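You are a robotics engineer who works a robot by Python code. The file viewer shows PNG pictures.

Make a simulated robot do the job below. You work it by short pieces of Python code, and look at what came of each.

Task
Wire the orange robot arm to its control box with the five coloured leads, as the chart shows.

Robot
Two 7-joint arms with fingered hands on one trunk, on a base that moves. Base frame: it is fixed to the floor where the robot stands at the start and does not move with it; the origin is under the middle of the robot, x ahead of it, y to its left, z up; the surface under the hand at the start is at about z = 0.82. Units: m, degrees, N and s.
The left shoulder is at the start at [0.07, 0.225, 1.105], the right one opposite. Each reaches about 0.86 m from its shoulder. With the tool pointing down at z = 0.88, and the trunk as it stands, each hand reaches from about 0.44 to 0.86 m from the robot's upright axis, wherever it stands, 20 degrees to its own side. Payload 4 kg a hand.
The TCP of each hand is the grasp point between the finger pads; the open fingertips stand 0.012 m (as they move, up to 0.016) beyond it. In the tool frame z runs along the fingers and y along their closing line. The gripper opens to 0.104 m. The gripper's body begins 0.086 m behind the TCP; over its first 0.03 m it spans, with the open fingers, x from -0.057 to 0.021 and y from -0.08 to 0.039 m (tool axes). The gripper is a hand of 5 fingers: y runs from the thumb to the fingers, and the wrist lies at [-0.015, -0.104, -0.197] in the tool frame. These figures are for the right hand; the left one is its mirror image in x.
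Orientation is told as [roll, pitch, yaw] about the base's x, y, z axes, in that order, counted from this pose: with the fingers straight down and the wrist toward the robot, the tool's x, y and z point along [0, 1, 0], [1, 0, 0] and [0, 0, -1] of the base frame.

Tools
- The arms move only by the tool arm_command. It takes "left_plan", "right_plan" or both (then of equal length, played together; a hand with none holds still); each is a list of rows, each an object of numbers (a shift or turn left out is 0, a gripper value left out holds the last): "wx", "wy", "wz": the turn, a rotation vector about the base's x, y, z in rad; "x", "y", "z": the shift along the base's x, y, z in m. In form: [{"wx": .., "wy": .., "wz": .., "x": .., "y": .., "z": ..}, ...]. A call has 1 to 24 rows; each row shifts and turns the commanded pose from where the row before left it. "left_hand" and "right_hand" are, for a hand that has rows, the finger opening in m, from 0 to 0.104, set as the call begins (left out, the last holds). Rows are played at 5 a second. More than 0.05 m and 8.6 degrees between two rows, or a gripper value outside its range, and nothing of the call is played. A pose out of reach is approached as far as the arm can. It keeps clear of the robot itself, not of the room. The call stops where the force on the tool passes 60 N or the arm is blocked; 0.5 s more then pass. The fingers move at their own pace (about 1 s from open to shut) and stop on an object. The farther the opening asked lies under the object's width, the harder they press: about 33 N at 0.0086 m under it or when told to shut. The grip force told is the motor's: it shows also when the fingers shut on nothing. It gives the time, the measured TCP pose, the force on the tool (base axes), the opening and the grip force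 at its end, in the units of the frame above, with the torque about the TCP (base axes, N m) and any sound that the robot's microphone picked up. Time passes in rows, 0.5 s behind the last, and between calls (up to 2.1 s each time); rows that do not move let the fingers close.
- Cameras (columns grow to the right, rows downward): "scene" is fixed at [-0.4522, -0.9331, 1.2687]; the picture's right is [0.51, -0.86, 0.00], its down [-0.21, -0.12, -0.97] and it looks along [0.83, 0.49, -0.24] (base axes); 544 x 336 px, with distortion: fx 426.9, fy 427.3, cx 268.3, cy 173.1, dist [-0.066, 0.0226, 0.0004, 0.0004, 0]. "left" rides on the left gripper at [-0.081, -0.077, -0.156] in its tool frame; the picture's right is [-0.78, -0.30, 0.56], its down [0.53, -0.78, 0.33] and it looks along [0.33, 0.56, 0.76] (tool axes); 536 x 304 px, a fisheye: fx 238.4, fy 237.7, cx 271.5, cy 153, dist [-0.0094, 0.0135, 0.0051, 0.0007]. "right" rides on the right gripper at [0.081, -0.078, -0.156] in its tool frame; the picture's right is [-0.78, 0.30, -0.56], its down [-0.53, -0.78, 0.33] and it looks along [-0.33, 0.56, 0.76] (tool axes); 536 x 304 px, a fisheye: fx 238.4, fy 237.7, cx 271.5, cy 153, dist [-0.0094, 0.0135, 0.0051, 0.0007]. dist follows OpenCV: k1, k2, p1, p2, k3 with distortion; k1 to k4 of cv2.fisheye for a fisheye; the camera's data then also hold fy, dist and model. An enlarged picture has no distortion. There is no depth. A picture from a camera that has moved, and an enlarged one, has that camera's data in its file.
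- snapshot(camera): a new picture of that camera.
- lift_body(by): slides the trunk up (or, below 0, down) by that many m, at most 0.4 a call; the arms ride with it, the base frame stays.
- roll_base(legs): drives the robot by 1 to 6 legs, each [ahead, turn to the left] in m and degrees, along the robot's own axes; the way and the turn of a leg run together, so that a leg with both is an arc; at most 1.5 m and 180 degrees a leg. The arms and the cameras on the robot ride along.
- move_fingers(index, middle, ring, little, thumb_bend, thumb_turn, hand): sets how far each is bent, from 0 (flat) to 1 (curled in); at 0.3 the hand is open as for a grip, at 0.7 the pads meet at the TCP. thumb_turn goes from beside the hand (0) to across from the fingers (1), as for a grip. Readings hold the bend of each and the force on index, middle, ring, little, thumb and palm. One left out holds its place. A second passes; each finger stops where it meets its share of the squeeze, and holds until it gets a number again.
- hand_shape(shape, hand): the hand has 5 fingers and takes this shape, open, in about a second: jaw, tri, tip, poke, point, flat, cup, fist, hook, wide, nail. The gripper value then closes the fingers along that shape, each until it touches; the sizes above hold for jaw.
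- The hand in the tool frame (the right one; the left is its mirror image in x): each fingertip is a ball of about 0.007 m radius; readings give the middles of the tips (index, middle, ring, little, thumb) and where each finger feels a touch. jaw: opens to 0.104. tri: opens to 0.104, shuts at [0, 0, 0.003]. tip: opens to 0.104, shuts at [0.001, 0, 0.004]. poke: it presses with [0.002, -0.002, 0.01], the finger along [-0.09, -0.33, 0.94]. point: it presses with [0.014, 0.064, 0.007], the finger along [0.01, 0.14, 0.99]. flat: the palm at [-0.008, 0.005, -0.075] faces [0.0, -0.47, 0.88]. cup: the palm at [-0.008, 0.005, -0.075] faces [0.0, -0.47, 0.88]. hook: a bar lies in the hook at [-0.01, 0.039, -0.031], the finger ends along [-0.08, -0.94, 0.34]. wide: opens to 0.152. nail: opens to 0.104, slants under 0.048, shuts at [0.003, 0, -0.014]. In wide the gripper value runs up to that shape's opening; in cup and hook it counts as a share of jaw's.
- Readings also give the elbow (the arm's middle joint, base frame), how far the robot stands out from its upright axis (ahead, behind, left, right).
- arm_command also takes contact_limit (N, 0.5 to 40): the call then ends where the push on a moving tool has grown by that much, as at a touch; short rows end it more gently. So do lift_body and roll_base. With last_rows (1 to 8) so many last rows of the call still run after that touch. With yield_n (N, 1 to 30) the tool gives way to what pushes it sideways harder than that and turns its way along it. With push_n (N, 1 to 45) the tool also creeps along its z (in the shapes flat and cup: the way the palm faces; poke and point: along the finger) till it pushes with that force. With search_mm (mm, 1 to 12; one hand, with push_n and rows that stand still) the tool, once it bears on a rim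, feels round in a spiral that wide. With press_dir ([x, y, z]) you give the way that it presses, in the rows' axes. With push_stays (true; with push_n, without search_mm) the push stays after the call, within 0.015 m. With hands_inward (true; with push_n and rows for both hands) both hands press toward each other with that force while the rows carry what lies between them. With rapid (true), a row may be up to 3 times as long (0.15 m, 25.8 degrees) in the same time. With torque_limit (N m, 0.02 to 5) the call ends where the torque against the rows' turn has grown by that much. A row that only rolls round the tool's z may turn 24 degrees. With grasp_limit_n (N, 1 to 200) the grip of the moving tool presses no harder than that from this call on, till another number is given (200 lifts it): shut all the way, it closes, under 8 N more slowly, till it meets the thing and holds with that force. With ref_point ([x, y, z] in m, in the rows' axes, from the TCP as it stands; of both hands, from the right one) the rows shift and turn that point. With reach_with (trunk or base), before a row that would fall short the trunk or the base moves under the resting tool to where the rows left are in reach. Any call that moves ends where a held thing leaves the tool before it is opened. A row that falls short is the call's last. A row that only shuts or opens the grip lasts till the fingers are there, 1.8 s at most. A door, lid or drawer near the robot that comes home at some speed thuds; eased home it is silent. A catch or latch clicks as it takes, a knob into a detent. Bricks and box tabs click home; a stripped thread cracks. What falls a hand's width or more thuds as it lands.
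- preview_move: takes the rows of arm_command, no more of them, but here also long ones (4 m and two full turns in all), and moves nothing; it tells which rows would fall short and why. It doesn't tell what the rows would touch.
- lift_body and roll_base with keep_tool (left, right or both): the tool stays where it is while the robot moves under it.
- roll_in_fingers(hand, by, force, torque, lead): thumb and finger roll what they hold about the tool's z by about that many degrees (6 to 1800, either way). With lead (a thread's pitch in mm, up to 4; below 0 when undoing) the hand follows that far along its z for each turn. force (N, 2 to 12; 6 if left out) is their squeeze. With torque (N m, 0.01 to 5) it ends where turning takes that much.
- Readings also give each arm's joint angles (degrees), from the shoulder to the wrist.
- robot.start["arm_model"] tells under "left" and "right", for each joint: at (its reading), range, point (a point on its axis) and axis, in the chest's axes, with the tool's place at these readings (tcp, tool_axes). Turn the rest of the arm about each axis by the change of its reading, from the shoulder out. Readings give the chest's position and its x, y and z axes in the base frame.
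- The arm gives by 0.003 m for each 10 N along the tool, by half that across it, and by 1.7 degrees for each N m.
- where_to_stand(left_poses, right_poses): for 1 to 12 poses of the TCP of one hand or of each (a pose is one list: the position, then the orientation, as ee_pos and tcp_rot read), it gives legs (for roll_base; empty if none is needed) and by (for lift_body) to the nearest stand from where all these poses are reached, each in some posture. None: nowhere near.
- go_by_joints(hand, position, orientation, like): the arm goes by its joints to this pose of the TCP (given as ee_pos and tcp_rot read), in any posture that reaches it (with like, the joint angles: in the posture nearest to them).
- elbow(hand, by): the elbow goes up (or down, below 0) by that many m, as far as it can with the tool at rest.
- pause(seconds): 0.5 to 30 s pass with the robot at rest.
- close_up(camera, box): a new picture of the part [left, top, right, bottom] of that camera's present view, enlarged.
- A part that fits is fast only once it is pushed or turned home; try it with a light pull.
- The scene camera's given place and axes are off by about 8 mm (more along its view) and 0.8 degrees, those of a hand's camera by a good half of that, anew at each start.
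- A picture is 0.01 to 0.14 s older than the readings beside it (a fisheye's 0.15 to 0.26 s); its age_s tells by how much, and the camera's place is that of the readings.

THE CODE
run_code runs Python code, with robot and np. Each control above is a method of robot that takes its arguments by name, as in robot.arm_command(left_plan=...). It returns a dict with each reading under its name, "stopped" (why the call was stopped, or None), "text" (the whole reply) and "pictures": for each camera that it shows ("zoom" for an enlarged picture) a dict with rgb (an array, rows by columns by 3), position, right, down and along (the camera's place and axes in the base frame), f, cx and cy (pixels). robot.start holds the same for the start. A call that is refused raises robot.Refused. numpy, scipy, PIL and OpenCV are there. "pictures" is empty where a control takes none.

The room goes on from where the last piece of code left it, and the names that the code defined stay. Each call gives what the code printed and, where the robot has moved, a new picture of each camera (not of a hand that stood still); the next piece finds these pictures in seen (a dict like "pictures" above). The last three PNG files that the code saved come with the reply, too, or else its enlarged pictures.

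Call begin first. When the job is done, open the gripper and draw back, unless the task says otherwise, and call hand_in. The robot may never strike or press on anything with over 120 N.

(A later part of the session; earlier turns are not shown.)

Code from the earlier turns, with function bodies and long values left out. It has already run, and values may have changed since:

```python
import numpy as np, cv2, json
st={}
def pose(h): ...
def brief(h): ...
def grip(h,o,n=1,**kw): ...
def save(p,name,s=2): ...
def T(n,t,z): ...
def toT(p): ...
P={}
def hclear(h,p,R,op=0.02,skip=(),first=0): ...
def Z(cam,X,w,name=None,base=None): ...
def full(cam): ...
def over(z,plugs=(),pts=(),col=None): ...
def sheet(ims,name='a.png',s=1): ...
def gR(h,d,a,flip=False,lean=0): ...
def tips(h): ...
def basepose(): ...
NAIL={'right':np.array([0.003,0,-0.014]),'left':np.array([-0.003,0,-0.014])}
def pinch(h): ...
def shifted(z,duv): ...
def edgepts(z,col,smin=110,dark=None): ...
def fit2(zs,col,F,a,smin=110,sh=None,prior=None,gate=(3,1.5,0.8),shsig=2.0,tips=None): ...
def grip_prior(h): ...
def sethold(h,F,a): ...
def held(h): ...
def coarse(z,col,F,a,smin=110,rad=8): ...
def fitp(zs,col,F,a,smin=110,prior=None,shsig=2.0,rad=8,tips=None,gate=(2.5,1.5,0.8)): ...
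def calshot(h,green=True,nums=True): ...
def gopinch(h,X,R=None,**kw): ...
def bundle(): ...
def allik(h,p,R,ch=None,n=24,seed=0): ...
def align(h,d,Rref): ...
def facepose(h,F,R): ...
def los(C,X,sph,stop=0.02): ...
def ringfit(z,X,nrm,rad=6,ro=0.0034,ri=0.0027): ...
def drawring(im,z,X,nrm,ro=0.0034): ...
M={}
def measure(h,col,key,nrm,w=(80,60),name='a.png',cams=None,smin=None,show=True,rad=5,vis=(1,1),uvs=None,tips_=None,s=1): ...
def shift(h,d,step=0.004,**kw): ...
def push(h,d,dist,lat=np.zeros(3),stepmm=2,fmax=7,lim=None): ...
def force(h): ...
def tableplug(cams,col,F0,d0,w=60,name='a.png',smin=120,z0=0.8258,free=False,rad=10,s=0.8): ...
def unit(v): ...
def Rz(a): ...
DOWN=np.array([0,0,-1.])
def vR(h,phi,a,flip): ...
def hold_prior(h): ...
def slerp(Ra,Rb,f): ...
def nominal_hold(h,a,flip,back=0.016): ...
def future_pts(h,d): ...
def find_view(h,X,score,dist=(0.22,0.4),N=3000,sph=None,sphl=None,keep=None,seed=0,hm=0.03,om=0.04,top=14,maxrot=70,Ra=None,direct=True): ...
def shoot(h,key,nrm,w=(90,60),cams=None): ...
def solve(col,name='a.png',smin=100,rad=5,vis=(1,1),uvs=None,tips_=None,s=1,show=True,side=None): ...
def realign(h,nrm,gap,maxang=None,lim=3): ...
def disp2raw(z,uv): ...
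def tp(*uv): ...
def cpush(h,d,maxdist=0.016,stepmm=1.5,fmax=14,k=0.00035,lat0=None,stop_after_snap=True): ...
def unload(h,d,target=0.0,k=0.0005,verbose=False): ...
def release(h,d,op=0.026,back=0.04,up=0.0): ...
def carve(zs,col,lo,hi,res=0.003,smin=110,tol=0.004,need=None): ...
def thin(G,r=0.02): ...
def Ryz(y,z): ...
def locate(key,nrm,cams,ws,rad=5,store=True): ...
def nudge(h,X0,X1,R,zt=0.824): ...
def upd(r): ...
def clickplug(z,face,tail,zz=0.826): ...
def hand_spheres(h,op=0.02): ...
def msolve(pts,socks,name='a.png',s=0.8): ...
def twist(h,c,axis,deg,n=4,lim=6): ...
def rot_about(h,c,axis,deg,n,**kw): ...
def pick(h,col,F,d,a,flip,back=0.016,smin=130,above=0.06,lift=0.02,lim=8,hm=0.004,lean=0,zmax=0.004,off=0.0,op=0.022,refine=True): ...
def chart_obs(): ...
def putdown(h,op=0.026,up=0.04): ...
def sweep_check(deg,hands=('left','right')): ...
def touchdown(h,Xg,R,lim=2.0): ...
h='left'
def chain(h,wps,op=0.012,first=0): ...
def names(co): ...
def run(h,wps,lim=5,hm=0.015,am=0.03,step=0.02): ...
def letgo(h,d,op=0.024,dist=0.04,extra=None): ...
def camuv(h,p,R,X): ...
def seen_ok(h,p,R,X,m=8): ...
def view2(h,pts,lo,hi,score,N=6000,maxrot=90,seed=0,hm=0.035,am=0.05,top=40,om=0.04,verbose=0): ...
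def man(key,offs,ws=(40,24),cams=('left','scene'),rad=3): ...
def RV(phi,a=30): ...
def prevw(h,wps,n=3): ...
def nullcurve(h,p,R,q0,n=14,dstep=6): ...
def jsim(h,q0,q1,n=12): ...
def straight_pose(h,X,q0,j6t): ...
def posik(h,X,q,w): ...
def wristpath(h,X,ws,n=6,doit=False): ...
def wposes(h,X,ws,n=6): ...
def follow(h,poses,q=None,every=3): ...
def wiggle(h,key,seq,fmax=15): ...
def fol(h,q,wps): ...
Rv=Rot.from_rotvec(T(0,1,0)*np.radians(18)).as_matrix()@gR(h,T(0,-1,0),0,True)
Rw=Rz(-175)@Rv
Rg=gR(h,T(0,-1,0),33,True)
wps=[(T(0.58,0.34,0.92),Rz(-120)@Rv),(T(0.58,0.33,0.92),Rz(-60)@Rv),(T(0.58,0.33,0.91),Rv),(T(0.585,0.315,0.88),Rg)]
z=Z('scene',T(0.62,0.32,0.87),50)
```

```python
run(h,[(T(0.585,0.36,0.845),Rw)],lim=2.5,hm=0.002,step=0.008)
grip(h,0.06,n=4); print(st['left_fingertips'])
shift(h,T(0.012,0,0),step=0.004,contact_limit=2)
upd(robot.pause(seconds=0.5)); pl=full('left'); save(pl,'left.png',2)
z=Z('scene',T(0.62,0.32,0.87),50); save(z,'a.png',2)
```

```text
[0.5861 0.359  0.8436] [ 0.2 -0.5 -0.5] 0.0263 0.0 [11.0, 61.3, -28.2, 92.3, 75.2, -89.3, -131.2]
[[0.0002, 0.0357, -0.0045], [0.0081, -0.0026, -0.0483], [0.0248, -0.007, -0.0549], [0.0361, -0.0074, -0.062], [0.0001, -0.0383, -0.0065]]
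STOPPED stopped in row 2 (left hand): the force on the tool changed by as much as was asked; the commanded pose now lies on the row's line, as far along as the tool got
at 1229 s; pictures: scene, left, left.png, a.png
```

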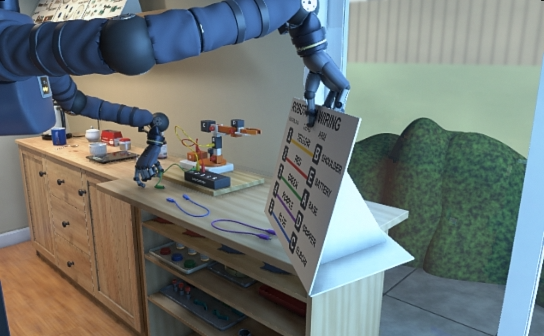

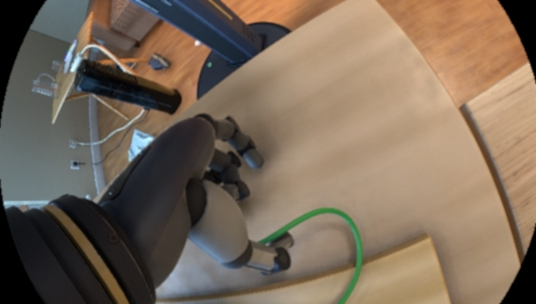

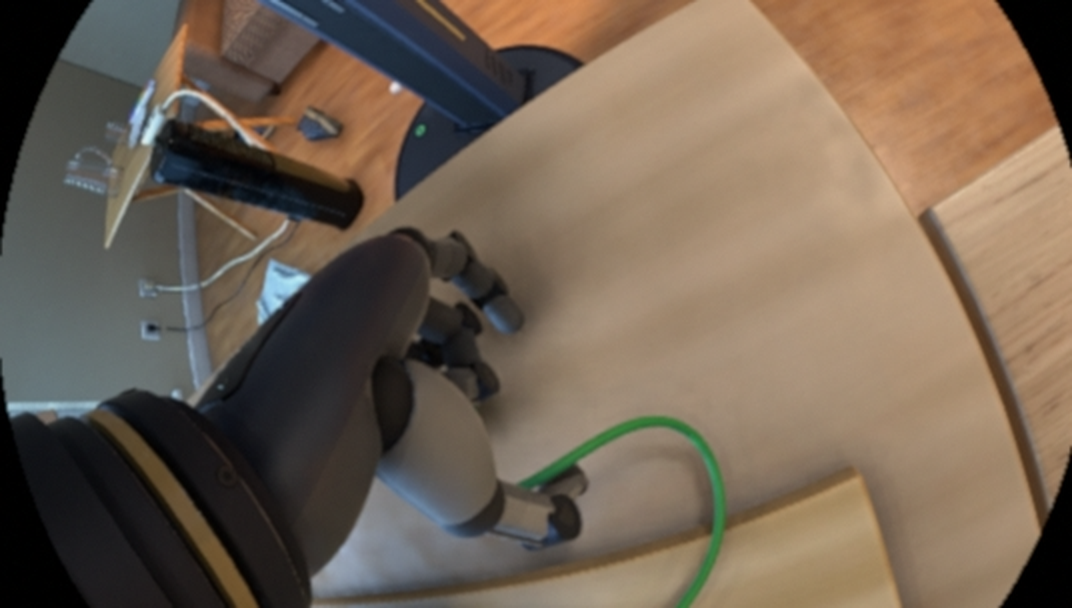

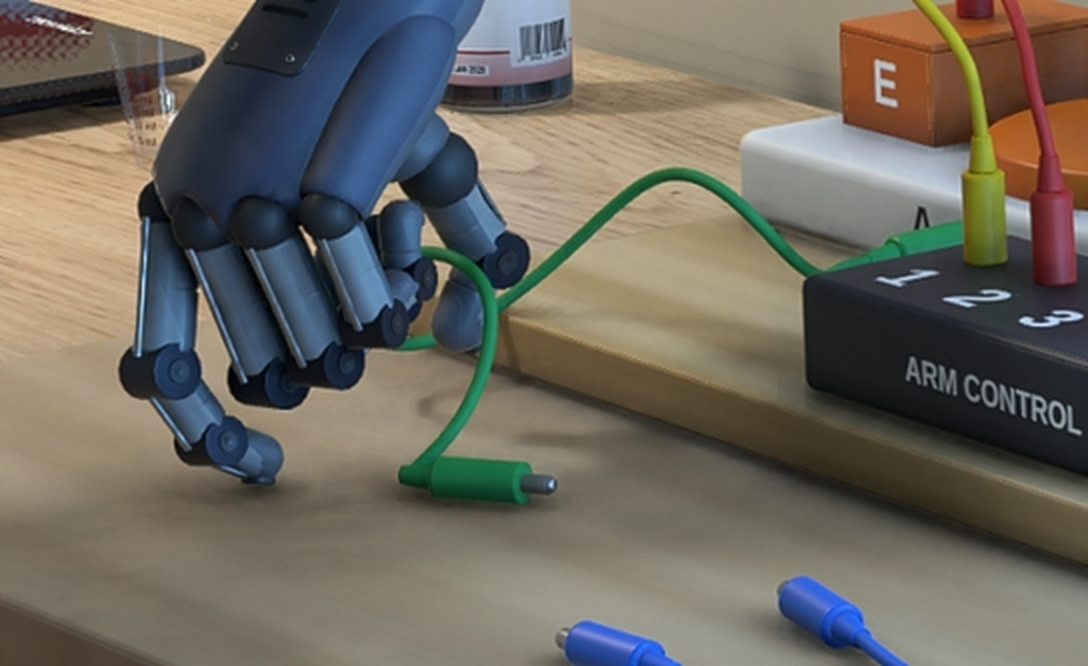

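```python
shift(h,T(0.012,0,0.008),step=0.004,contact_limit=2.5)
shift(h,T(0.005,0,0.03),step=0.006,contact_limit=2.5)
upd(robot.pause(seconds=0.5)); z1=Z('scene',T(0.62,0.32,0.87),50)
shift(h,T(-0.01,0,0.03),step=0.006,contact_limit=2.5)
upd(robot.pause(seconds=0.5)); z2=Z('scene',T(0.62,0.32,0.87),50)
sheet([z1['rgb'],z2['rgb']],'a.png',1.2); print(toT(pinch(h)))
```

```text
[0.5966 0.3598 0.9156]
at 1238 s; pictures: scene, left, a.png
```

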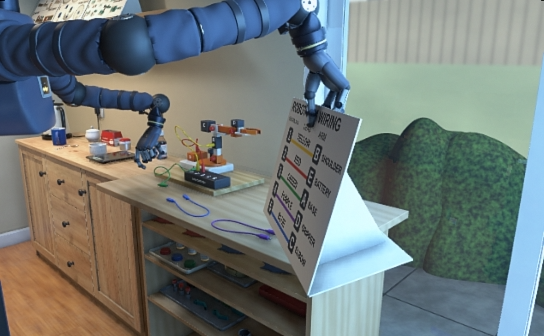

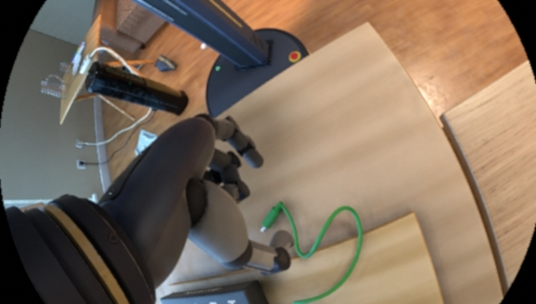

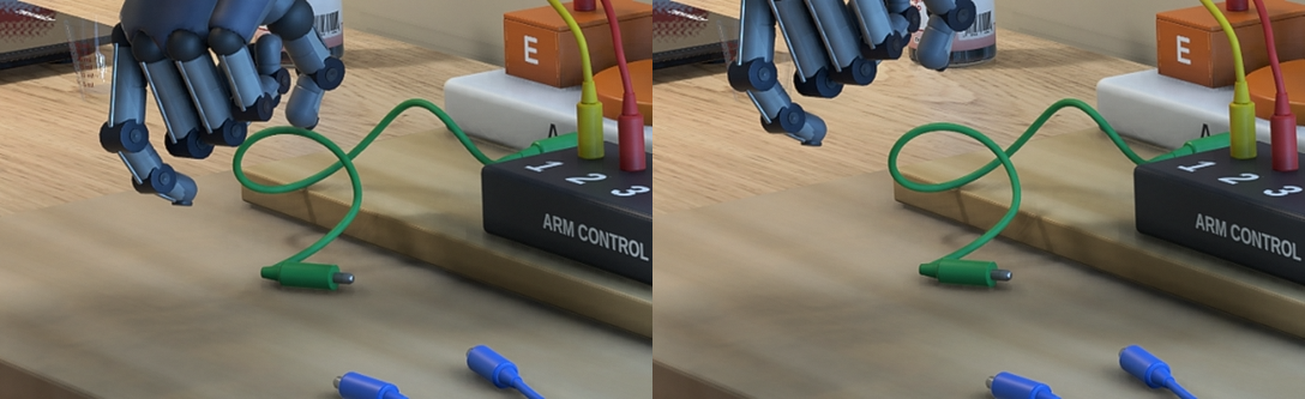

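```python
grip(h,0.022,n=2)
wps=[(T(0.58,0.35,0.93),Rz(-120)@Rv),(T(0.58,0.34,0.93),Rz(-60)@Rv),(T(0.58,0.33,0.93),Rv),(T(0.57,0.33,0.91),Rz(15)@Rg)]
print(run(h,wps,lim=3,step=0.03)); upd(robot.pause(seconds=0.6))
z=Z('left',T(0.61,0.31,0.83),110); save(z,'a.png',1)
```

```text
[0.5803 0.3511 0.9307] [ 0.3 -0.6  1.1] 0.0226 0.1 [-1.2, 72.7, -11.8, 103.9, 88.6, -77.2, -76.5]
[0.58   0.3389 0.9291] [-0.4  1.2 -0.6] 0.0226 0.0 [-23.3, 75.1, 5.1, 113.1, 72.7, -59.8, -9.4]
[0.5782 0.3317 0.9296] [-0.3  0.3 -0.2] 0.0226 0.1 [-18.0, 63.5, 4.2, 121.2, 44.6, -79.8, 57.0]
[0.57   0.3292 0.9106] [-0.6  0.2 -0.2] 0.0226 0.1 [-40.4, 31.5, 23.2, 125.1, 26.7, -44.0, 62.8]
True
at 1250 s; pictures: scene, left, a.png
```

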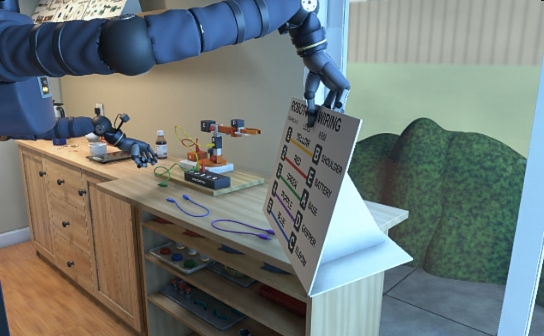

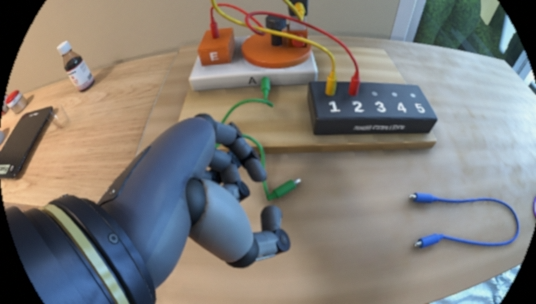

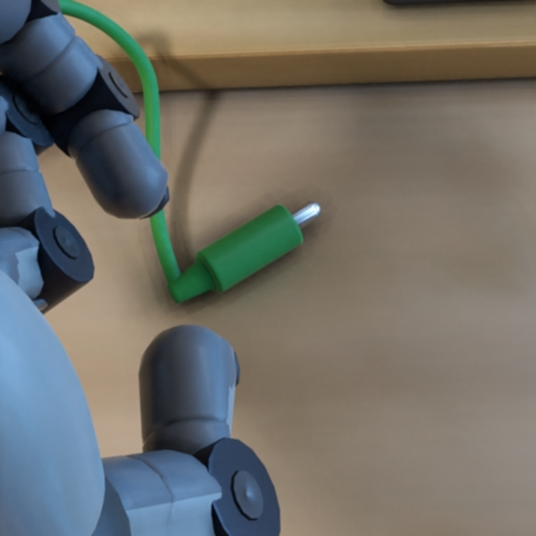

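```python
Fg,dg=clickplug(z,(292,226),(208,272))
Fg,dg=tableplug(['left'],'green',Fg,dg,w=70,smin=90,name='b.png'); dg=unit([dg[0],dg[1],0])
R=gR(h,dg,33,True); X=Fg-dg*0.016
chain(h,[(X+[0,0,0.05],R),(X+[0,0,0.004],R)],op=0.022,first=8)
ok=pick('left','green',Fg,dg,33,True,back=0.017,smin=90,above=0.05,op=0.022,lift=0.02)
print(ok); brief('left')
```

```text
click [0.621  0.2991 0.826 ] [ 0.4632 -0.8862  0.    ] len 0.025
green F [0.6219 0.2998 0.8257] a [ 0.5053 -0.8629 -0.0087] n [215] sh []
[0.6138 0.3136 0.8757] {'hand': (0.0482, 'table', 15), 'arm': (0.1553, 'table', 15), 'oth': 0.33, 'ik': 0.0, 'q': array([-25.,  19.,  17., 118.,   6., -52.,  71.])}
[0.6138 0.3136 0.8297] {'hand': (0.0022, 'table', 15), 'arm': (0.1121, 'table', 16), 'oth': 0.33, 'ik': 0.0, 'q': array([-24.,  17.,  15., 110.,   4., -44.,  71.])}
refined [ 0.1 -0.5  0.1] [ 0.5001 -0.866   0.0049] [229] arm (0.1226, 'table', 16)
STOPPED stopped in row 5 (left hand): the force on the tool changed by as much as was asked; the commanded pose now lies on the row's line, as far along as the tool got
tips z [0.8288, 0.8302] pinch [0.6136 0.314  0.8289] [0.0, 0.1, 0.2, 0.0, 0.0, 0.1] None
op 0.0063 gf 7.8 idx [-0.0037  0.0087 -0.014 ] th [-0.0029 -0.0131 -0.0162] ff [6.2, 0.0, 0.1, 0.0, 7.1, 0.0] [[-0.0047, 0.0031, -0.0104], None, None, None, [-0.0016, -0.0067, -0.014]]
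op 0.0043 gf 7.5 idx [-0.004   0.0081 -0.0137] th [-0.0024 -0.0114 -0.0142] ff [6.3, 0.0, 0.1, 0.0, 6.5, 0.1]
True
left p [0.6675, 0.1733, 0.8339] r [-33.3, -0.3, 18.0] F [-0.5, 0.0, -0.4] op 0.0043 gf 7.5 ff [6.3, 0.0, 0.1, 0.0, 6.5, 0.1] stop None
at 1259 s; pictures: scene, left, b.png, a.png
```

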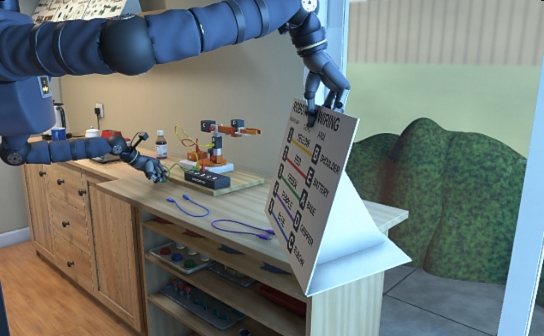

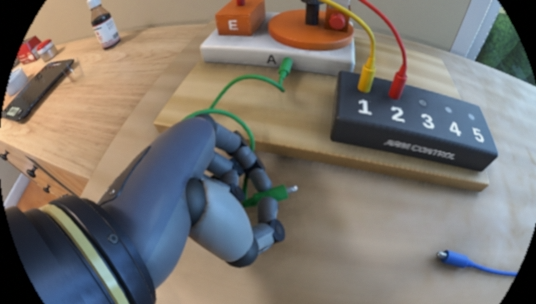

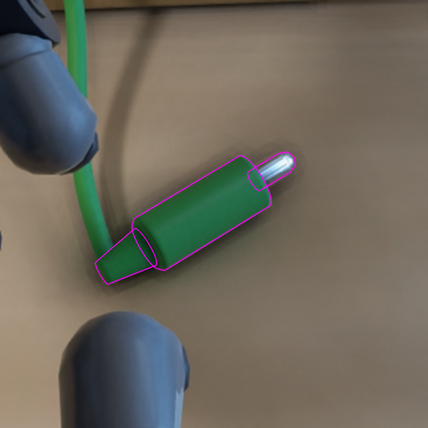

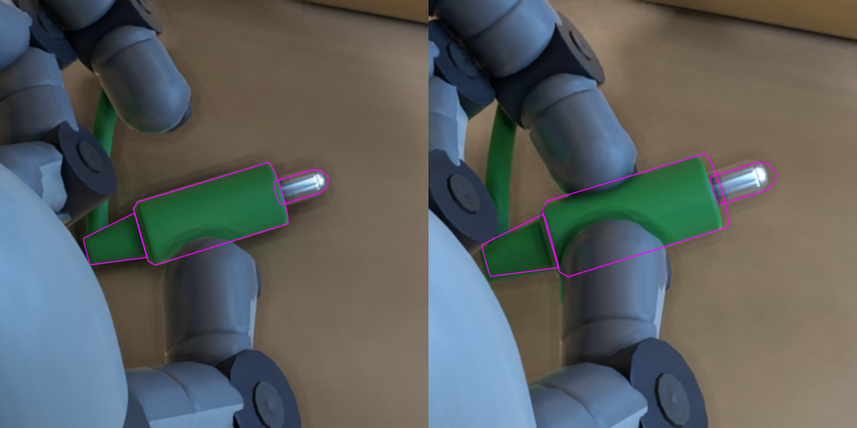

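```python
grip(h,0.0,n=3,grasp_limit_n=19); print(tips(h),st.get('left_touch')); upd(robot.pause(seconds=0.5))
F0,a0=held(h)
z1=Z('left',F0-a0*0.013,80); z2=Z('scene',F0-a0*0.013,20)
F,a,sh,n=fitp([z1,z2],'green',F0,a0,smin=80); sethold(h,F,a); print(n,sh)
sheet([over(z1,[(F,a)]),cv2.resize(over(shifted(z2,sh[1]),[(F,a)])[:,106:439],(536,536),interpolation=cv2.INTER_CUBIC)],'a.png',1)
```

```text
op 0.0027 gf 8.5 idx [-0.0054  0.0079 -0.0116] th [-0.0021 -0.0115 -0.0146] ff [8.7, 0.0, 0.1, 0.0, 8.3, 0.0] [[-0.0042, 0.0031, -0.0093], None, None, None, [-0.0039, -0.0066, -0.0111]]
held F [-0.0163 -0.0026  0.0012] a [-0.892  -0.1197  0.4358] tilt 25.8 side -6.9 back 18.4 off [2.9 1.3 6.3]
[241, 83] [[ 0.     -0.    ]
 [-8.991  -2.8281]]
at 1261 s; pictures: scene, a.png
```

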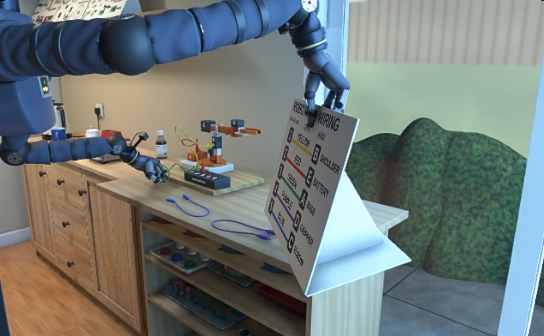

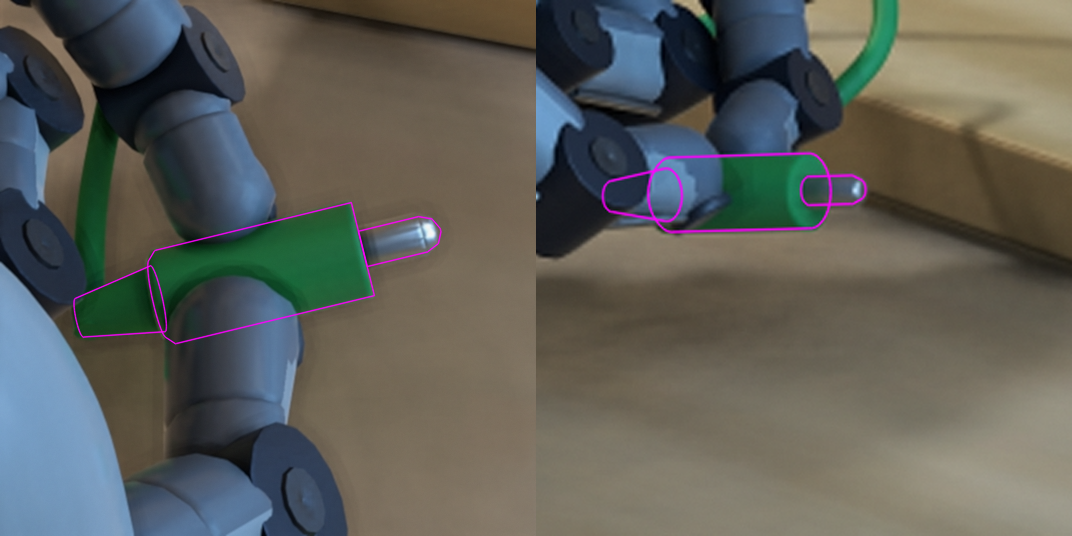

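```python
P['s3']=T(0.7250,0.1785,0.8730)
pA,RA=pose(h); Rins=align(h,DOWN,vR(h,42,26,True))
wps=[(T(0.61,0.30,0.89),slerp(RA,Rins,0.1)),(T(0.62,0.22,0.925),slerp(RA,Rins,0.5)),(T(0.66,0.17,0.94),slerp(RA,Rins,0.9)),(T(0.72,0.172,0.925),Rins)]
chain(h,wps+[(P['s3']+[0,0,0.018],Rins)],op=0.012,first=7)
```

```text
[0.61 0.3  0.89] {'hand': (0.0378, 'table', 7), 'arm': (0.1491, 'table', 16), 'oth': 0.33, 'ik': 0.0, 'q': array([-24.,  19.,  14., 122.,  -2., -56.,  66.])}
[0.62  0.22  0.925] {'hand': (0.0601, 'table', 7), 'arm': (0.1715, 'table', 15), 'oth': 0.33, 'ik': 0.0, 'q': array([ -9.,  24., -12., 122., -29., -73.,  44.])}
[0.66 0.17 0.94] {'hand': (0.0513, 'yl2', 15), 'arm': (0.1499, 'table', 6), 'oth': 0.33, 'ik': 0.0, 'q': array([  7.,  29., -32., 111., -39., -75.,  16.])}
[0.72  0.172 0.925] {'hand': (0.0106, 'yl2', 7), 'arm': (0.144, 'table', 11), 'oth': 0.33, 'ik': 0.0, 'q': array([ 14.,  32., -34.,  99., -38., -66.,  12.])}
[0.725  0.1785 0.891 ] {'hand': (0.0067, 'box', 7), 'arm': (0.1137, 'table', 16), 'oth': 0.33, 'ik': 0.0, 'q': array([ 13.,  31., -35.,  93., -41., -62.,  17.])}
at 1261 s; pictures: none, as the robot has not moved
```

```python
print(run(h,wps,lim=3,hm=0.006)); upd(robot.pause(seconds=0.6))
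shoot(h,'s3',DOWN,w=(80,24),cams=['left','scene']); solve('green',smin=80);
```

```text
[0.6105 0.2991 0.8918] [ 0.6 -0.2  0.2] 0.0007 13.8 [-23.7, 18.8, 13.7, 121.9, -1.4, -56.5, 65.6]
[0.6202 0.2201 0.9249] [ 0.5  0.6 -0.1] 0.0004 14.1 [-8.5, 23.6, -11.9, 121.6, -29.0, -72.9, 44.2]
[0.6593 0.1707 0.9396] [ 0.3  0.3 -0.5] 0.002 13.8 [7.1, 28.6, -31.4, 110.6, -38.9, -74.6, 15.4]
STOPPED stopped in row 1 (left hand): the held thing left the tool; the commanded pose is now the measured one
left at [0.6993 0.0319 0.9337] [ 56.8 -11.8 -54.8] err 0.0552 9.6 F [0.0, 0.0, 0.3] q [7.6, 29.1, -31.5, 109.2, -39.1, -72.9, 15.3]
[0.6669 0.1698 0.9387] [0.  0.  0.3] 0.0001 18.0 [7.6, 29.1, -31.5, 109.2, -39.1, -72.9, 15.3]
False
held F [-0.0163 -0.0026  0.0012] a [-0.898  -0.035   0.4387] tilt 26.0 side -2.0 back 21.0 off [3.4 0.5 7.1]
ring [10.9, 10.4] dP [ 1.2  1.5 -0.3] e [ 0.4 -0.4 -0.3 -0.4] n [0, 0] res [0. 0. 0. 0.]
tip gap 36.4 mm lat [54.   9.1  0. ] a [ 0.0376 -0.2058 -0.9779] ang 12.1
at 1275 s; pictures: scene, left, a.png
```

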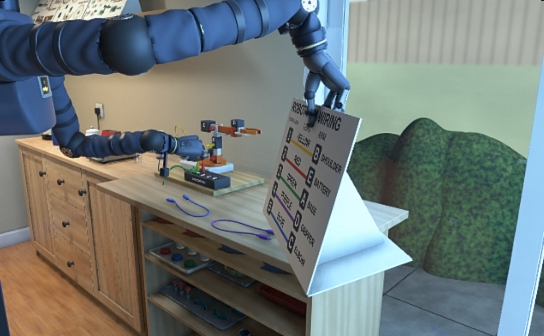

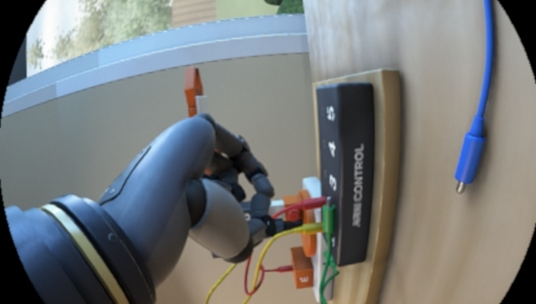

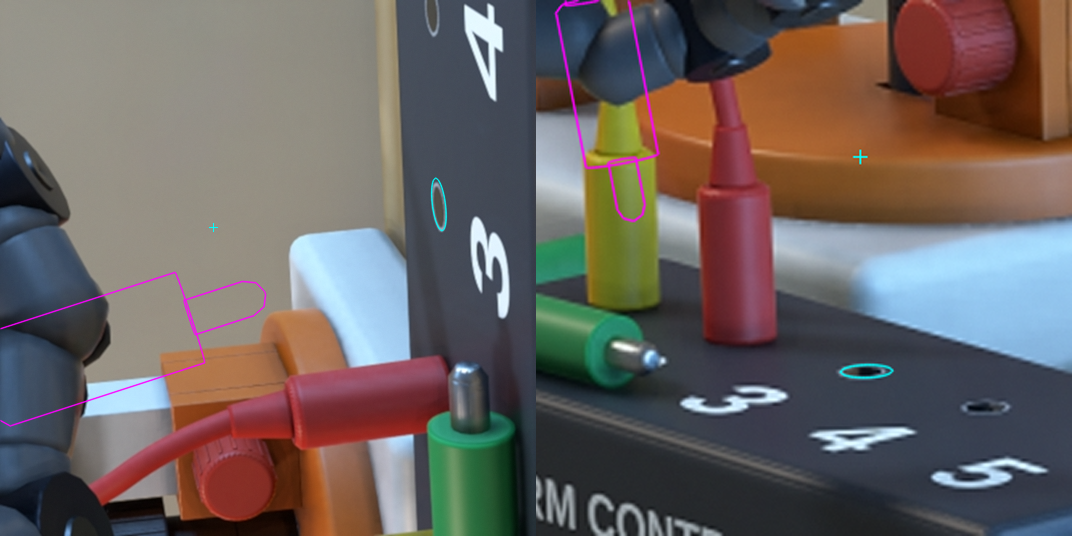

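```python
P['s3']=M['X'].copy()
pA,RA=pose(h)
grip(h,0.022,n=2,grasp_limit_n=8)
print(run(h,[(T(0.63,0.19,0.955),slerp(RA,Rg,0.4)),(T(0.62,0.26,0.95),Rg)],lim=3)); upd(robot.pause(seconds=0.6))
z=Z('left',T(0.70,0.24,0.875),110); z2=Z('scene',T(0.69,0.26,0.875),45)
sheet([z['rgb'],cv2.resize(z2['rgb'],None,fx=1.6,fy=1.6,interpolation=cv2.INTER_CUBIC)],'a.png',1)
```

```text
[0.629  0.1898 0.9552] [-0.7 -0.1  0.9] 0.0226 0.1 [-0.9, 27.9, -13.0, 123.6, -13.2, -76.2, 26.0]
[0.6217 0.2604 0.9483] [-0.9 -0.2 -0.5] 0.0226 0.0 [-15.8, 25.6, 23.0, 119.4, 41.2, -63.7, 35.2]
True
at 1285 s; pictures: scene, left, a.png
```

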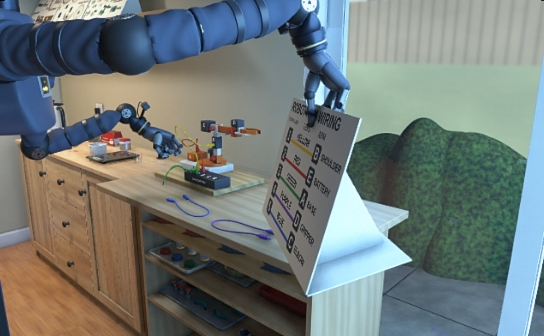

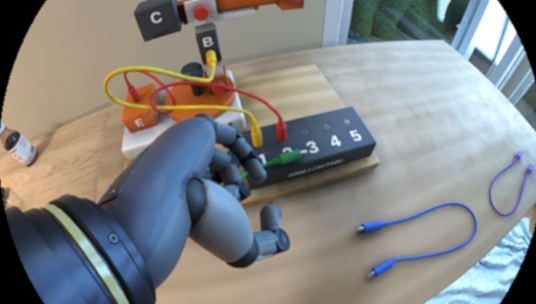

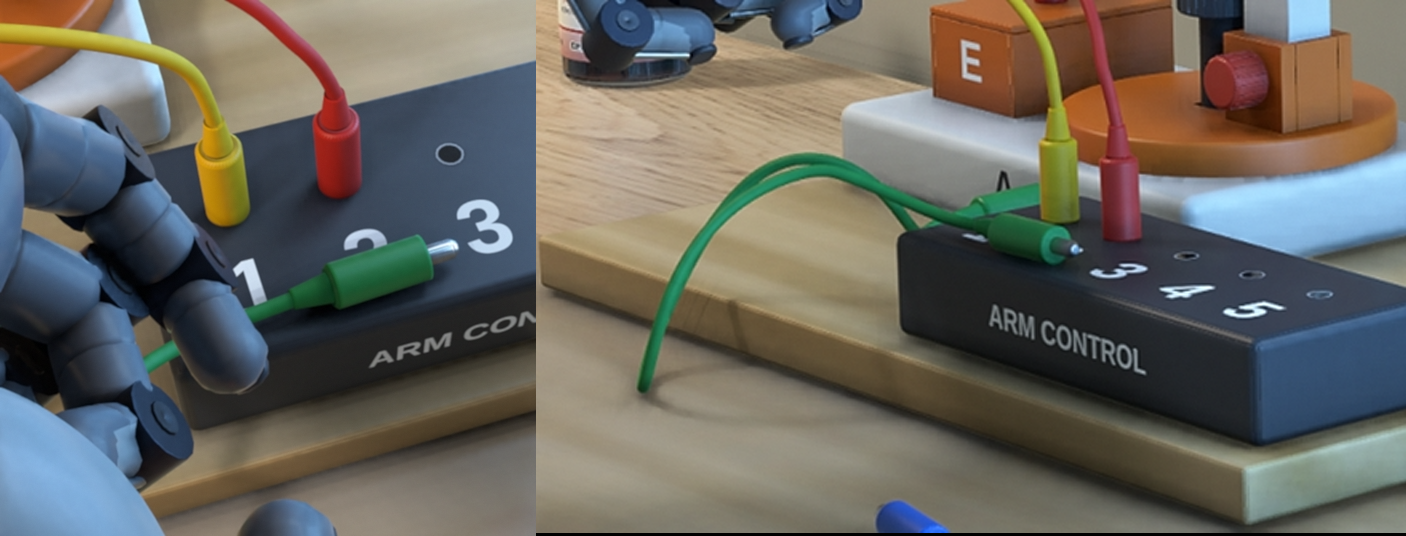

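```python
print(run(h,[(T(0.59,0.36,0.94),Rg)],lim=3)); upd(robot.pause(seconds=0.6))
zg1=Z('left',T(0.68,0.28,0.875),130); zs1=Z('scene',T(0.69,0.28,0.875),45)
sheet([zg1['rgb'],cv2.resize(zs1['rgb'],None,fx=1.6,fy=1.6,interpolation=cv2.INTER_CUBIC)],'a.png',1)
Gg=carve([zg1,zs1],'green',(0.58,0.18,0.82),(0.72,0.42,0.91),res=0.0015,smin=80,tol=0.0004)
print(np.round(thin(Gg,0.014),3))
```

```text
[0.5893 0.3603 0.941 ] [-0.5  0.3 -0.1] 0.0226 0.0 [-31.7, 27.4, 38.4, 118.0, 59.4, -57.9, 21.7]
True
[[0.617 0.307 0.846]
 [0.618 0.314 0.833]
 [0.624 0.303 0.864]
 [0.632 0.338 0.824]
 [0.635 0.301 0.878]
 [0.644 0.349 0.831]
 [0.649 0.297 0.888]
 [0.651 0.353 0.84 ]
 [0.663 0.289 0.893]
 [0.675 0.277 0.889]
 [0.68  0.212 0.89 ]
 [0.68  0.343 0.874]
 [0.683 0.226 0.886]
 [0.683 0.263 0.882]
 [0.688 0.205 0.88 ]
 [0.688 0.24  0.879]
 [0.686 0.273 0.875]
 [0.689 0.331 0.881]
 [0.692 0.22  0.877]
 [0.69  0.253 0.877]
 [0.698 0.319 0.881]
 [0.697 0.232 0.872]
 [0.7   0.213 0.87 ]
 [0.71  0.314 0.871]
 [0.714 0.327 0.873]
 [0.718 0.313 0.86 ]
 [0.719 0.324 0.863]]
at 1290 s; pictures: scene, left, a.png
```

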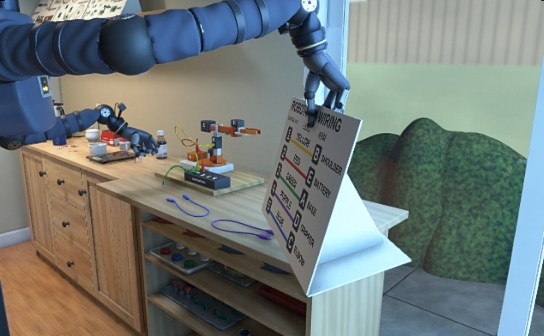

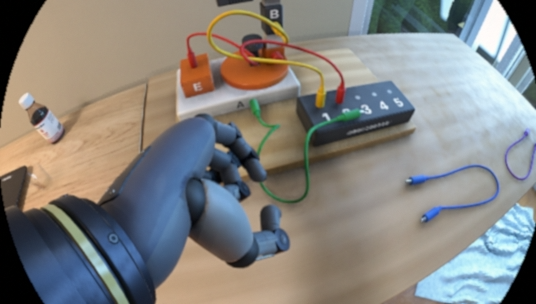

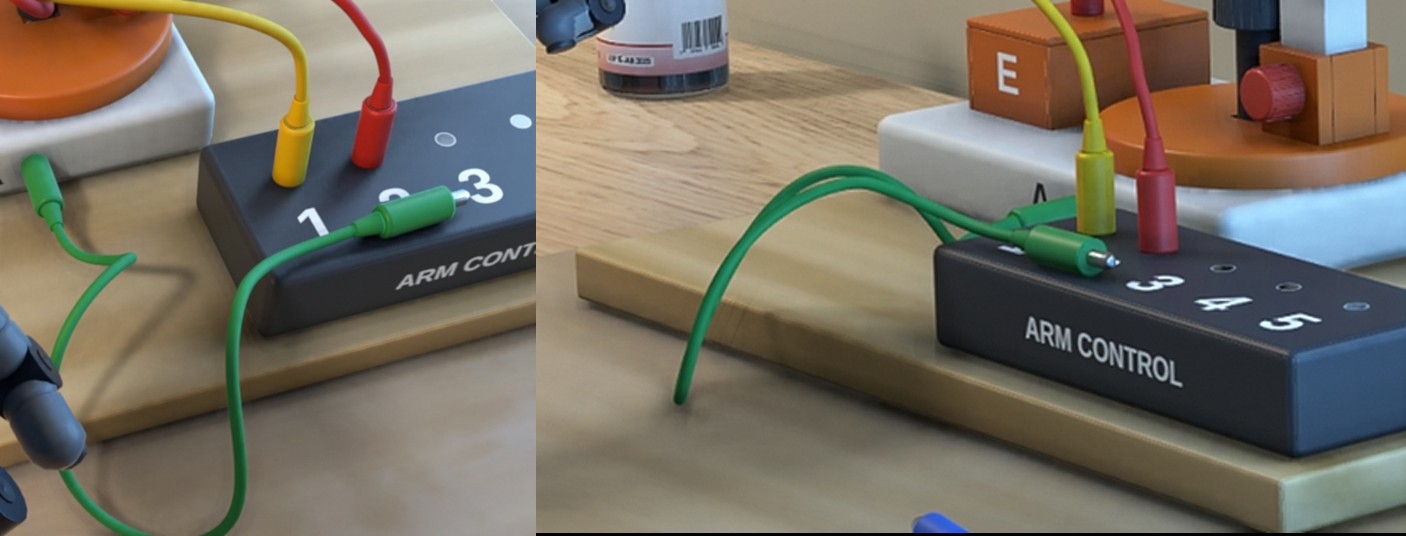

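```python
Xc=T(0.667,0.2855,0.892)
for ln in [0,15,25,-15]:
    Rk=gR(h,T(0.6,-0.8,0),15,True,ln); print(ln,toT(Rk[:,2]),hclear(h,Xc-Rk@NAIL[h],Rk,0.02))
```

```text
0 [ 0.1553 -0.2071 -0.9659] (0.0057, 'yl1', 4)
15 [ 0.3553 -0.0571 -0.933 ] (0.0169, 'yl1', 3)
25 [ 0.4819  0.0379 -0.8754] (0.0166, 'yl1', 3)
-15 [-0.0447 -0.3571 -0.933 ] (0.0004, 'yl1', 4)
at 1290 s; pictures: none, as the robot has not moved
```

```python
Rk=gR(h,T(0.6,-0.8,0),15,True,20)
grip(h,0.018,grasp_limit_n=8)
wps=[(Xc-Rk[:,2]*0.045,Rk),(Xc-Rk[:,2]*0.015,Rk)]
chain(h,wps+[(Xc,Rk),(T(0.60,0.30,0.92),Rk),(T(0.57,0.35,0.845),Rk)],op=0.018)
ok=run(h,wps,lim=3,hm=0.008)
if ok:
    upd(robot.pause(seconds=0.5)); z1=Z('left',Xc,80); z2=Z('scene',Xc,24)
    sheet([over(z1,pts=[Xc]),cv2.resize(over(z2,pts=[Xc])[:,106:439],(536,536),interpolation=cv2.INTER_CUBIC)],'a.png',1)
```

```text
[0.6481 0.2859 0.9328] {'hand': (0.0285, 'yl1', 3), 'arm': (0.1707, 'table', 13), 'oth': 0.33, 'ik': 0.0, 'q': array([ -7.,  -3.,  13., 120., -38., -65.,  56.])}
[0.6607 0.2856 0.9056] {'hand': (0.0163, 'yl1', 3), 'arm': (0.1503, 'table', 13), 'oth': 0.33, 'ik': 0.0, 'q': array([ -6.,  -3.,  14., 114., -39., -61.,  59.])}
[0.667  0.2855 0.892 ] {'hand': (0.0155, 'yl1', 3), 'arm': (0.1401, 'table', 13), 'oth': 0.33, 'ik': 0.0001, 'q': array([ -5.,  -3.,  14., 111., -39., -59.,  61.])}
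[0.6  0.3  0.92] {'hand': (0.0281, 'yl1', 3), 'arm': (0.1492, 'table', 14), 'oth': 0.328, 'ik': 0.0, 'q': array([-16.,  -6.,  13., 126., -39., -62.,  58.])}
[0.57  0.35  0.845] {'hand': (0.0039, 'table', 7), 'arm': (0.1226, 'table', 16), 'oth': 0.329, 'ik': 0.0, 'q': array([-26.,  -5.,  18., 118., -39., -46.,  68.])}
[0.6503 0.2858 0.9323] [-0.5 -1.   0.7] 0.0175 0.1 [-8.5, 10.7, 4.5, 119.4, -34.3, -73.7, 68.6]
[0.6606 0.2867 0.9052] [-0.4  0.2  0.3] 0.0175 0.0 [-8.4, 12.5, 3.1, 113.9, -34.8, -70.6, 73.5]
at 1297 s; pictures: scene, left, a.png
```

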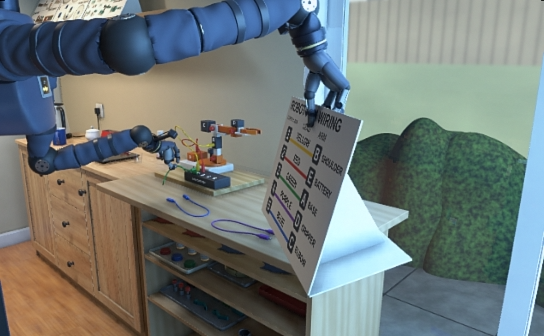

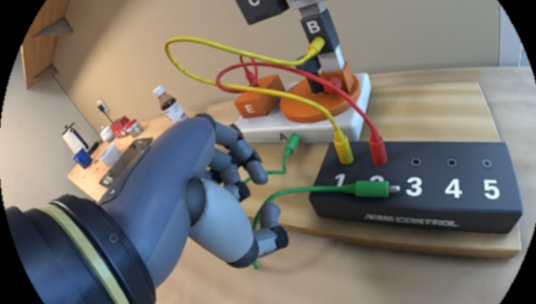

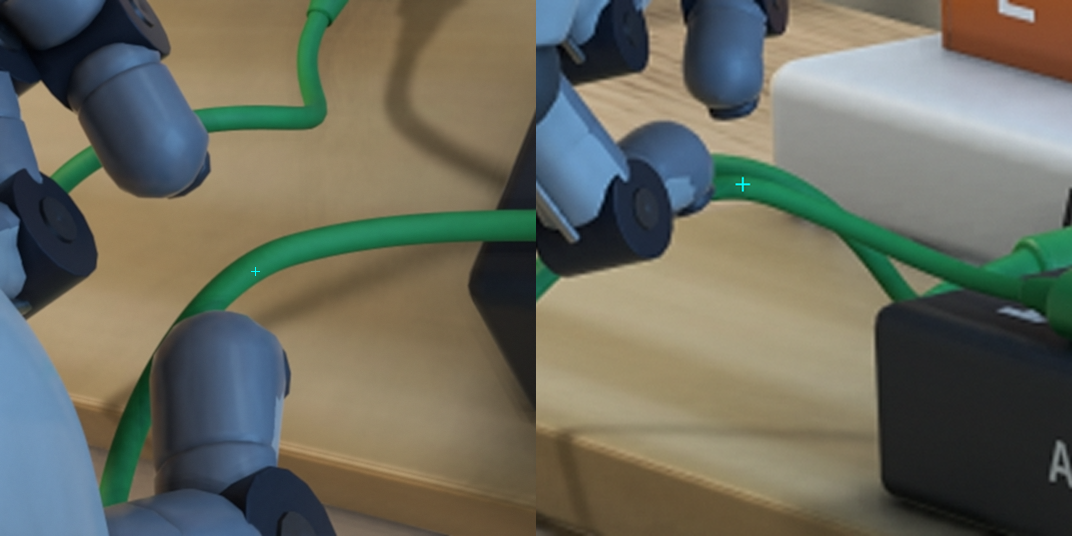

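```python
ok=run(h,[(Xc-Rk[:,2]*0.0005,Rk)],lim=2,hm=0.005,step=0.004)
grip(h,0.0,n=3,grasp_limit_n=8); print(tips(h))
run(h,[(T(0.655,0.29,0.925),Rk),(T(0.62,0.29,0.935),Rk)],lim=2.5,hm=0.004,step=0.008)
upd(robot.pause(seconds=1.0))
save(Z('scene',T(0.64,0.28,0.88),50),'a.png',2)
```

```text
[0.6651 0.2849 0.8923] [-0.7 -0.7 -0.8] 0.0175 0.1 [-7.7, 12.2, 2.9, 110.8, -35.6, -68.6, 74.9]
op 0.0000 gf 8.1 idx [-0.007   0.0034 -0.0143] th [-0.0049 -0.0085 -0.0154] ff [0.0, 0.1, 0.0, 0.0, 0.0, 0.0]
[0.6558 0.2893 0.926 ] [-0.9  0.6 -0.2] 0.0 7.9 [-8.5, 13.2, 3.7, 117.6, -33.2, -73.4, 71.1]
[0.6194 0.2922 0.9347] [ 0.4  0.6 -0.6] 0.0 7.4 [-13.5, 11.3, 3.1, 124.4, -35.0, -75.6, 70.4]
at 1306 s; pictures: scene, left, a.png
```

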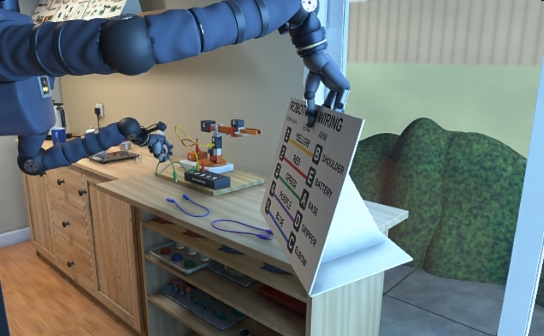

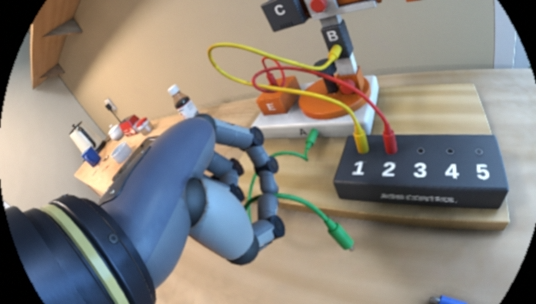

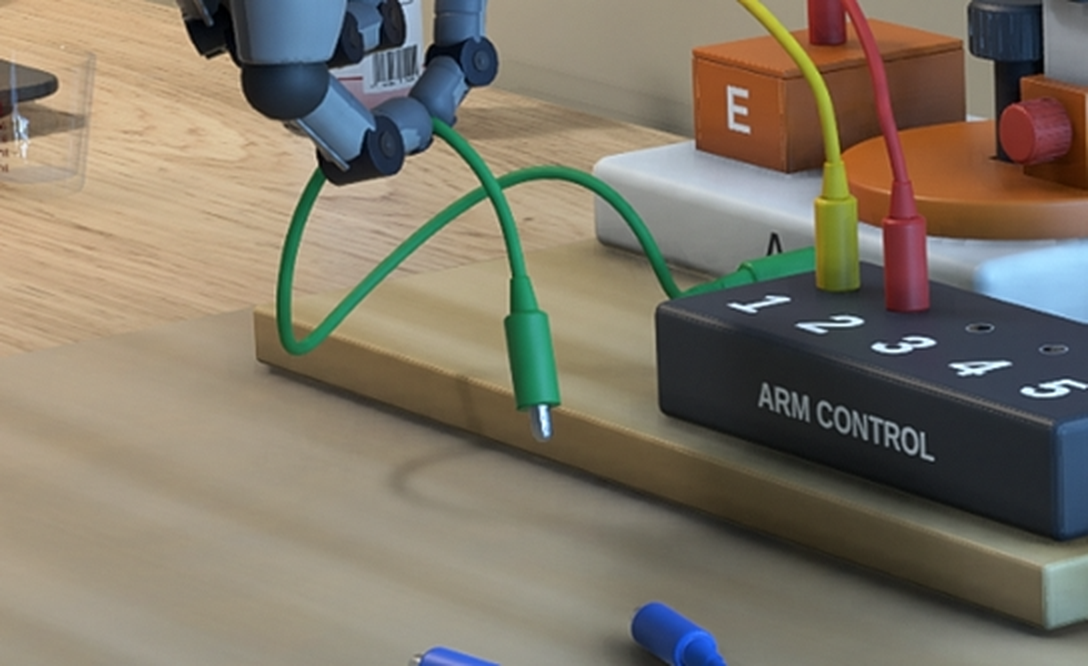

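```python
Rk2=gR(h,T(0.1,-1,0),15,True,0)
run(h,[(T(0.595,0.28,0.925),slerp(Rk,Rk2,0.6)),(T(0.59,0.285,0.90),Rk2),(T(0.588,0.31,0.875),Rk2),(T(0.586,0.345,0.836),Rk2)],lim=2.5,hm=0.003,step=0.008)
upd(robot.pause(seconds=0.5)); z1=Z('scene',T(0.61,0.30,0.86),50)
shift(h,[0,0,0.006]); grip(h,0.062,n=4); shift(h,[0,0,0.05],step=0.006,contact_limit=2.5)
upd(robot.pause(seconds=0.5)); z2=Z('scene',T(0.61,0.30,0.86),50)
sheet([z1['rgb'],z2['rgb']],'a.png',1.2)
```

```text
[0.5945 0.2789 0.9254] [-0.1 -0.4  0.7] 0.0 7.4 [-18.7, 21.3, 8.2, 129.1, -5.1, -73.9, 58.3]
[0.5891 0.2846 0.899 ] [-0.3  0.  -0.1] 0.0 8.2 [-22.0, 29.4, 12.3, 124.0, 16.4, -66.8, 49.4]
[0.5882 0.3095 0.8755] [-0.1 -1.   0.3] 0.0 7.2 [-25.7, 29.8, 14.6, 120.4, 18.4, -61.0, 47.3]
[0.5873 0.3456 0.8363] [ 0.8 -0.1  0. ] 0.0 7.5 [-30.3, 30.4, 16.4, 113.4, 21.4, -50.0, 44.4]
at 1323 s; pictures: scene, left, a.png
```

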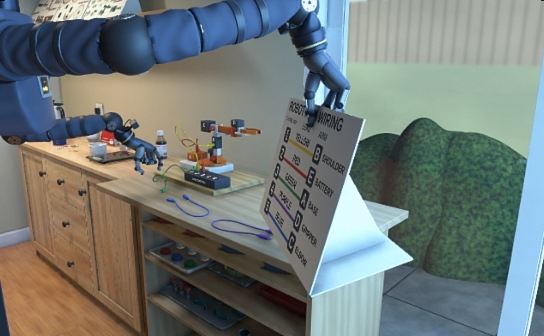

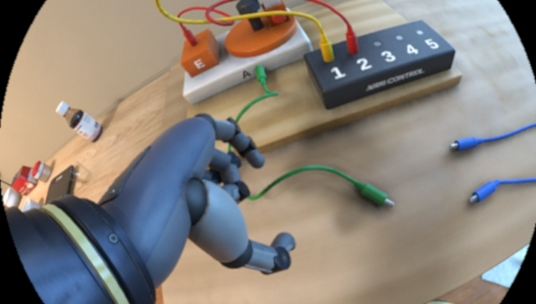

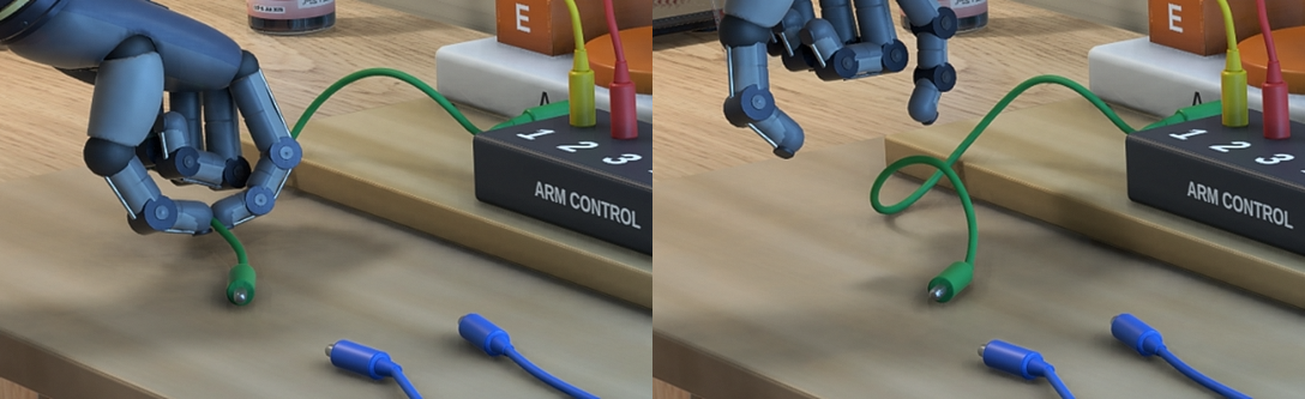

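```python
pl=full('left')
Fg,dg=clickplug(pl,(383,198),(362,187))
Fg,dg=tableplug(['left','scene'],'green',Fg,dg,w=60,smin=80,name='b.png',free=True); dg=unit([dg[0],dg[1],0]); Fg[2]=0.8258
R=gR(h,dg,29,True); X=Fg-dg*0.016
grip(h,0.022,n=3)
chain(h,[(X+[0,0,0.05],R),(X+[0,0,0.004],R)],op=0.022,first=8)
ok=pick('left','green',Fg,dg,29,True,back=0.016,smin=90,above=0.05,op=0.022,lift=0.02,zmax=0.0025)
print(ok); brief('left')
```

```text
click [0.5688 0.2514 0.826 ] [-0.7708 -0.6371  0.    ] len 0.024
green F [0.5669 0.2487 0.8261] a [-0.8011 -0.5985 -0.0086] n [292, 27] sh [[0.8 2.5]]
[0.5797 0.2583 0.8758] {'hand': (0.026, 'box', 15), 'arm': (0.085, 'yl1', 16), 'oth': 0.33, 'ik': 0.0, 'q': array([-11.,  55.,  -3.,  94.,  96., -55., -26.])}
[0.5797 0.2583 0.8298] {'hand': (0.0065, 'table', 15), 'arm': (0.0849, 'yl1', 16), 'oth': 0.33, 'ik': 0.0, 'q': array([ -8.,  50.,  -7.,  87.,  95., -54., -32.])}
refined [ 1.2 -3.7  0. ] [-0.8    -0.5999 -0.0049] [259] arm (0.0871, 'yl1', 16)
STOPPED stopped in row 8 (left hand): the force on the tool changed by as much as was asked; the commanded pose now lies on the row's line, as far along as the tool got
tips z [0.828, 0.8278] pinch [0.5829 0.2564 0.8276] [0.1, 0.0, 0.0, 0.1, 0.6, 0.0] [None, None, None, None, [0.0022, -0.0222, -0.0077]]
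op 0.0053 gf 7.8 idx [-0.0036  0.008  -0.0134] th [-0.0013 -0.0126 -0.0169] ff [7.8, 0.0, 0.0, 0.0, 7.7, 0.1] [[-0.0042, 0.0044, -0.0115], None, None, None, [-0.0019, -0.008, -0.0138]]
op 0.0048 gf 8.6 idx [-0.0036  0.008  -0.0134] th [-0.0018 -0.0119 -0.0148] ff [7.2, 0.0, 0.1, 0.0, 6.8, 0.1]
True
left p [0.6193, 0.1252, 0.834] r [-28.7, 0.0, -65.2] F [-0.6, 0.1, -0.7] op 0.0048 gf 8.6 ff [7.2, 0.0, 0.1, 0.0, 6.8, 0.1] stop None
at 1339 s; pictures: scene, left, b.png, a.png
```

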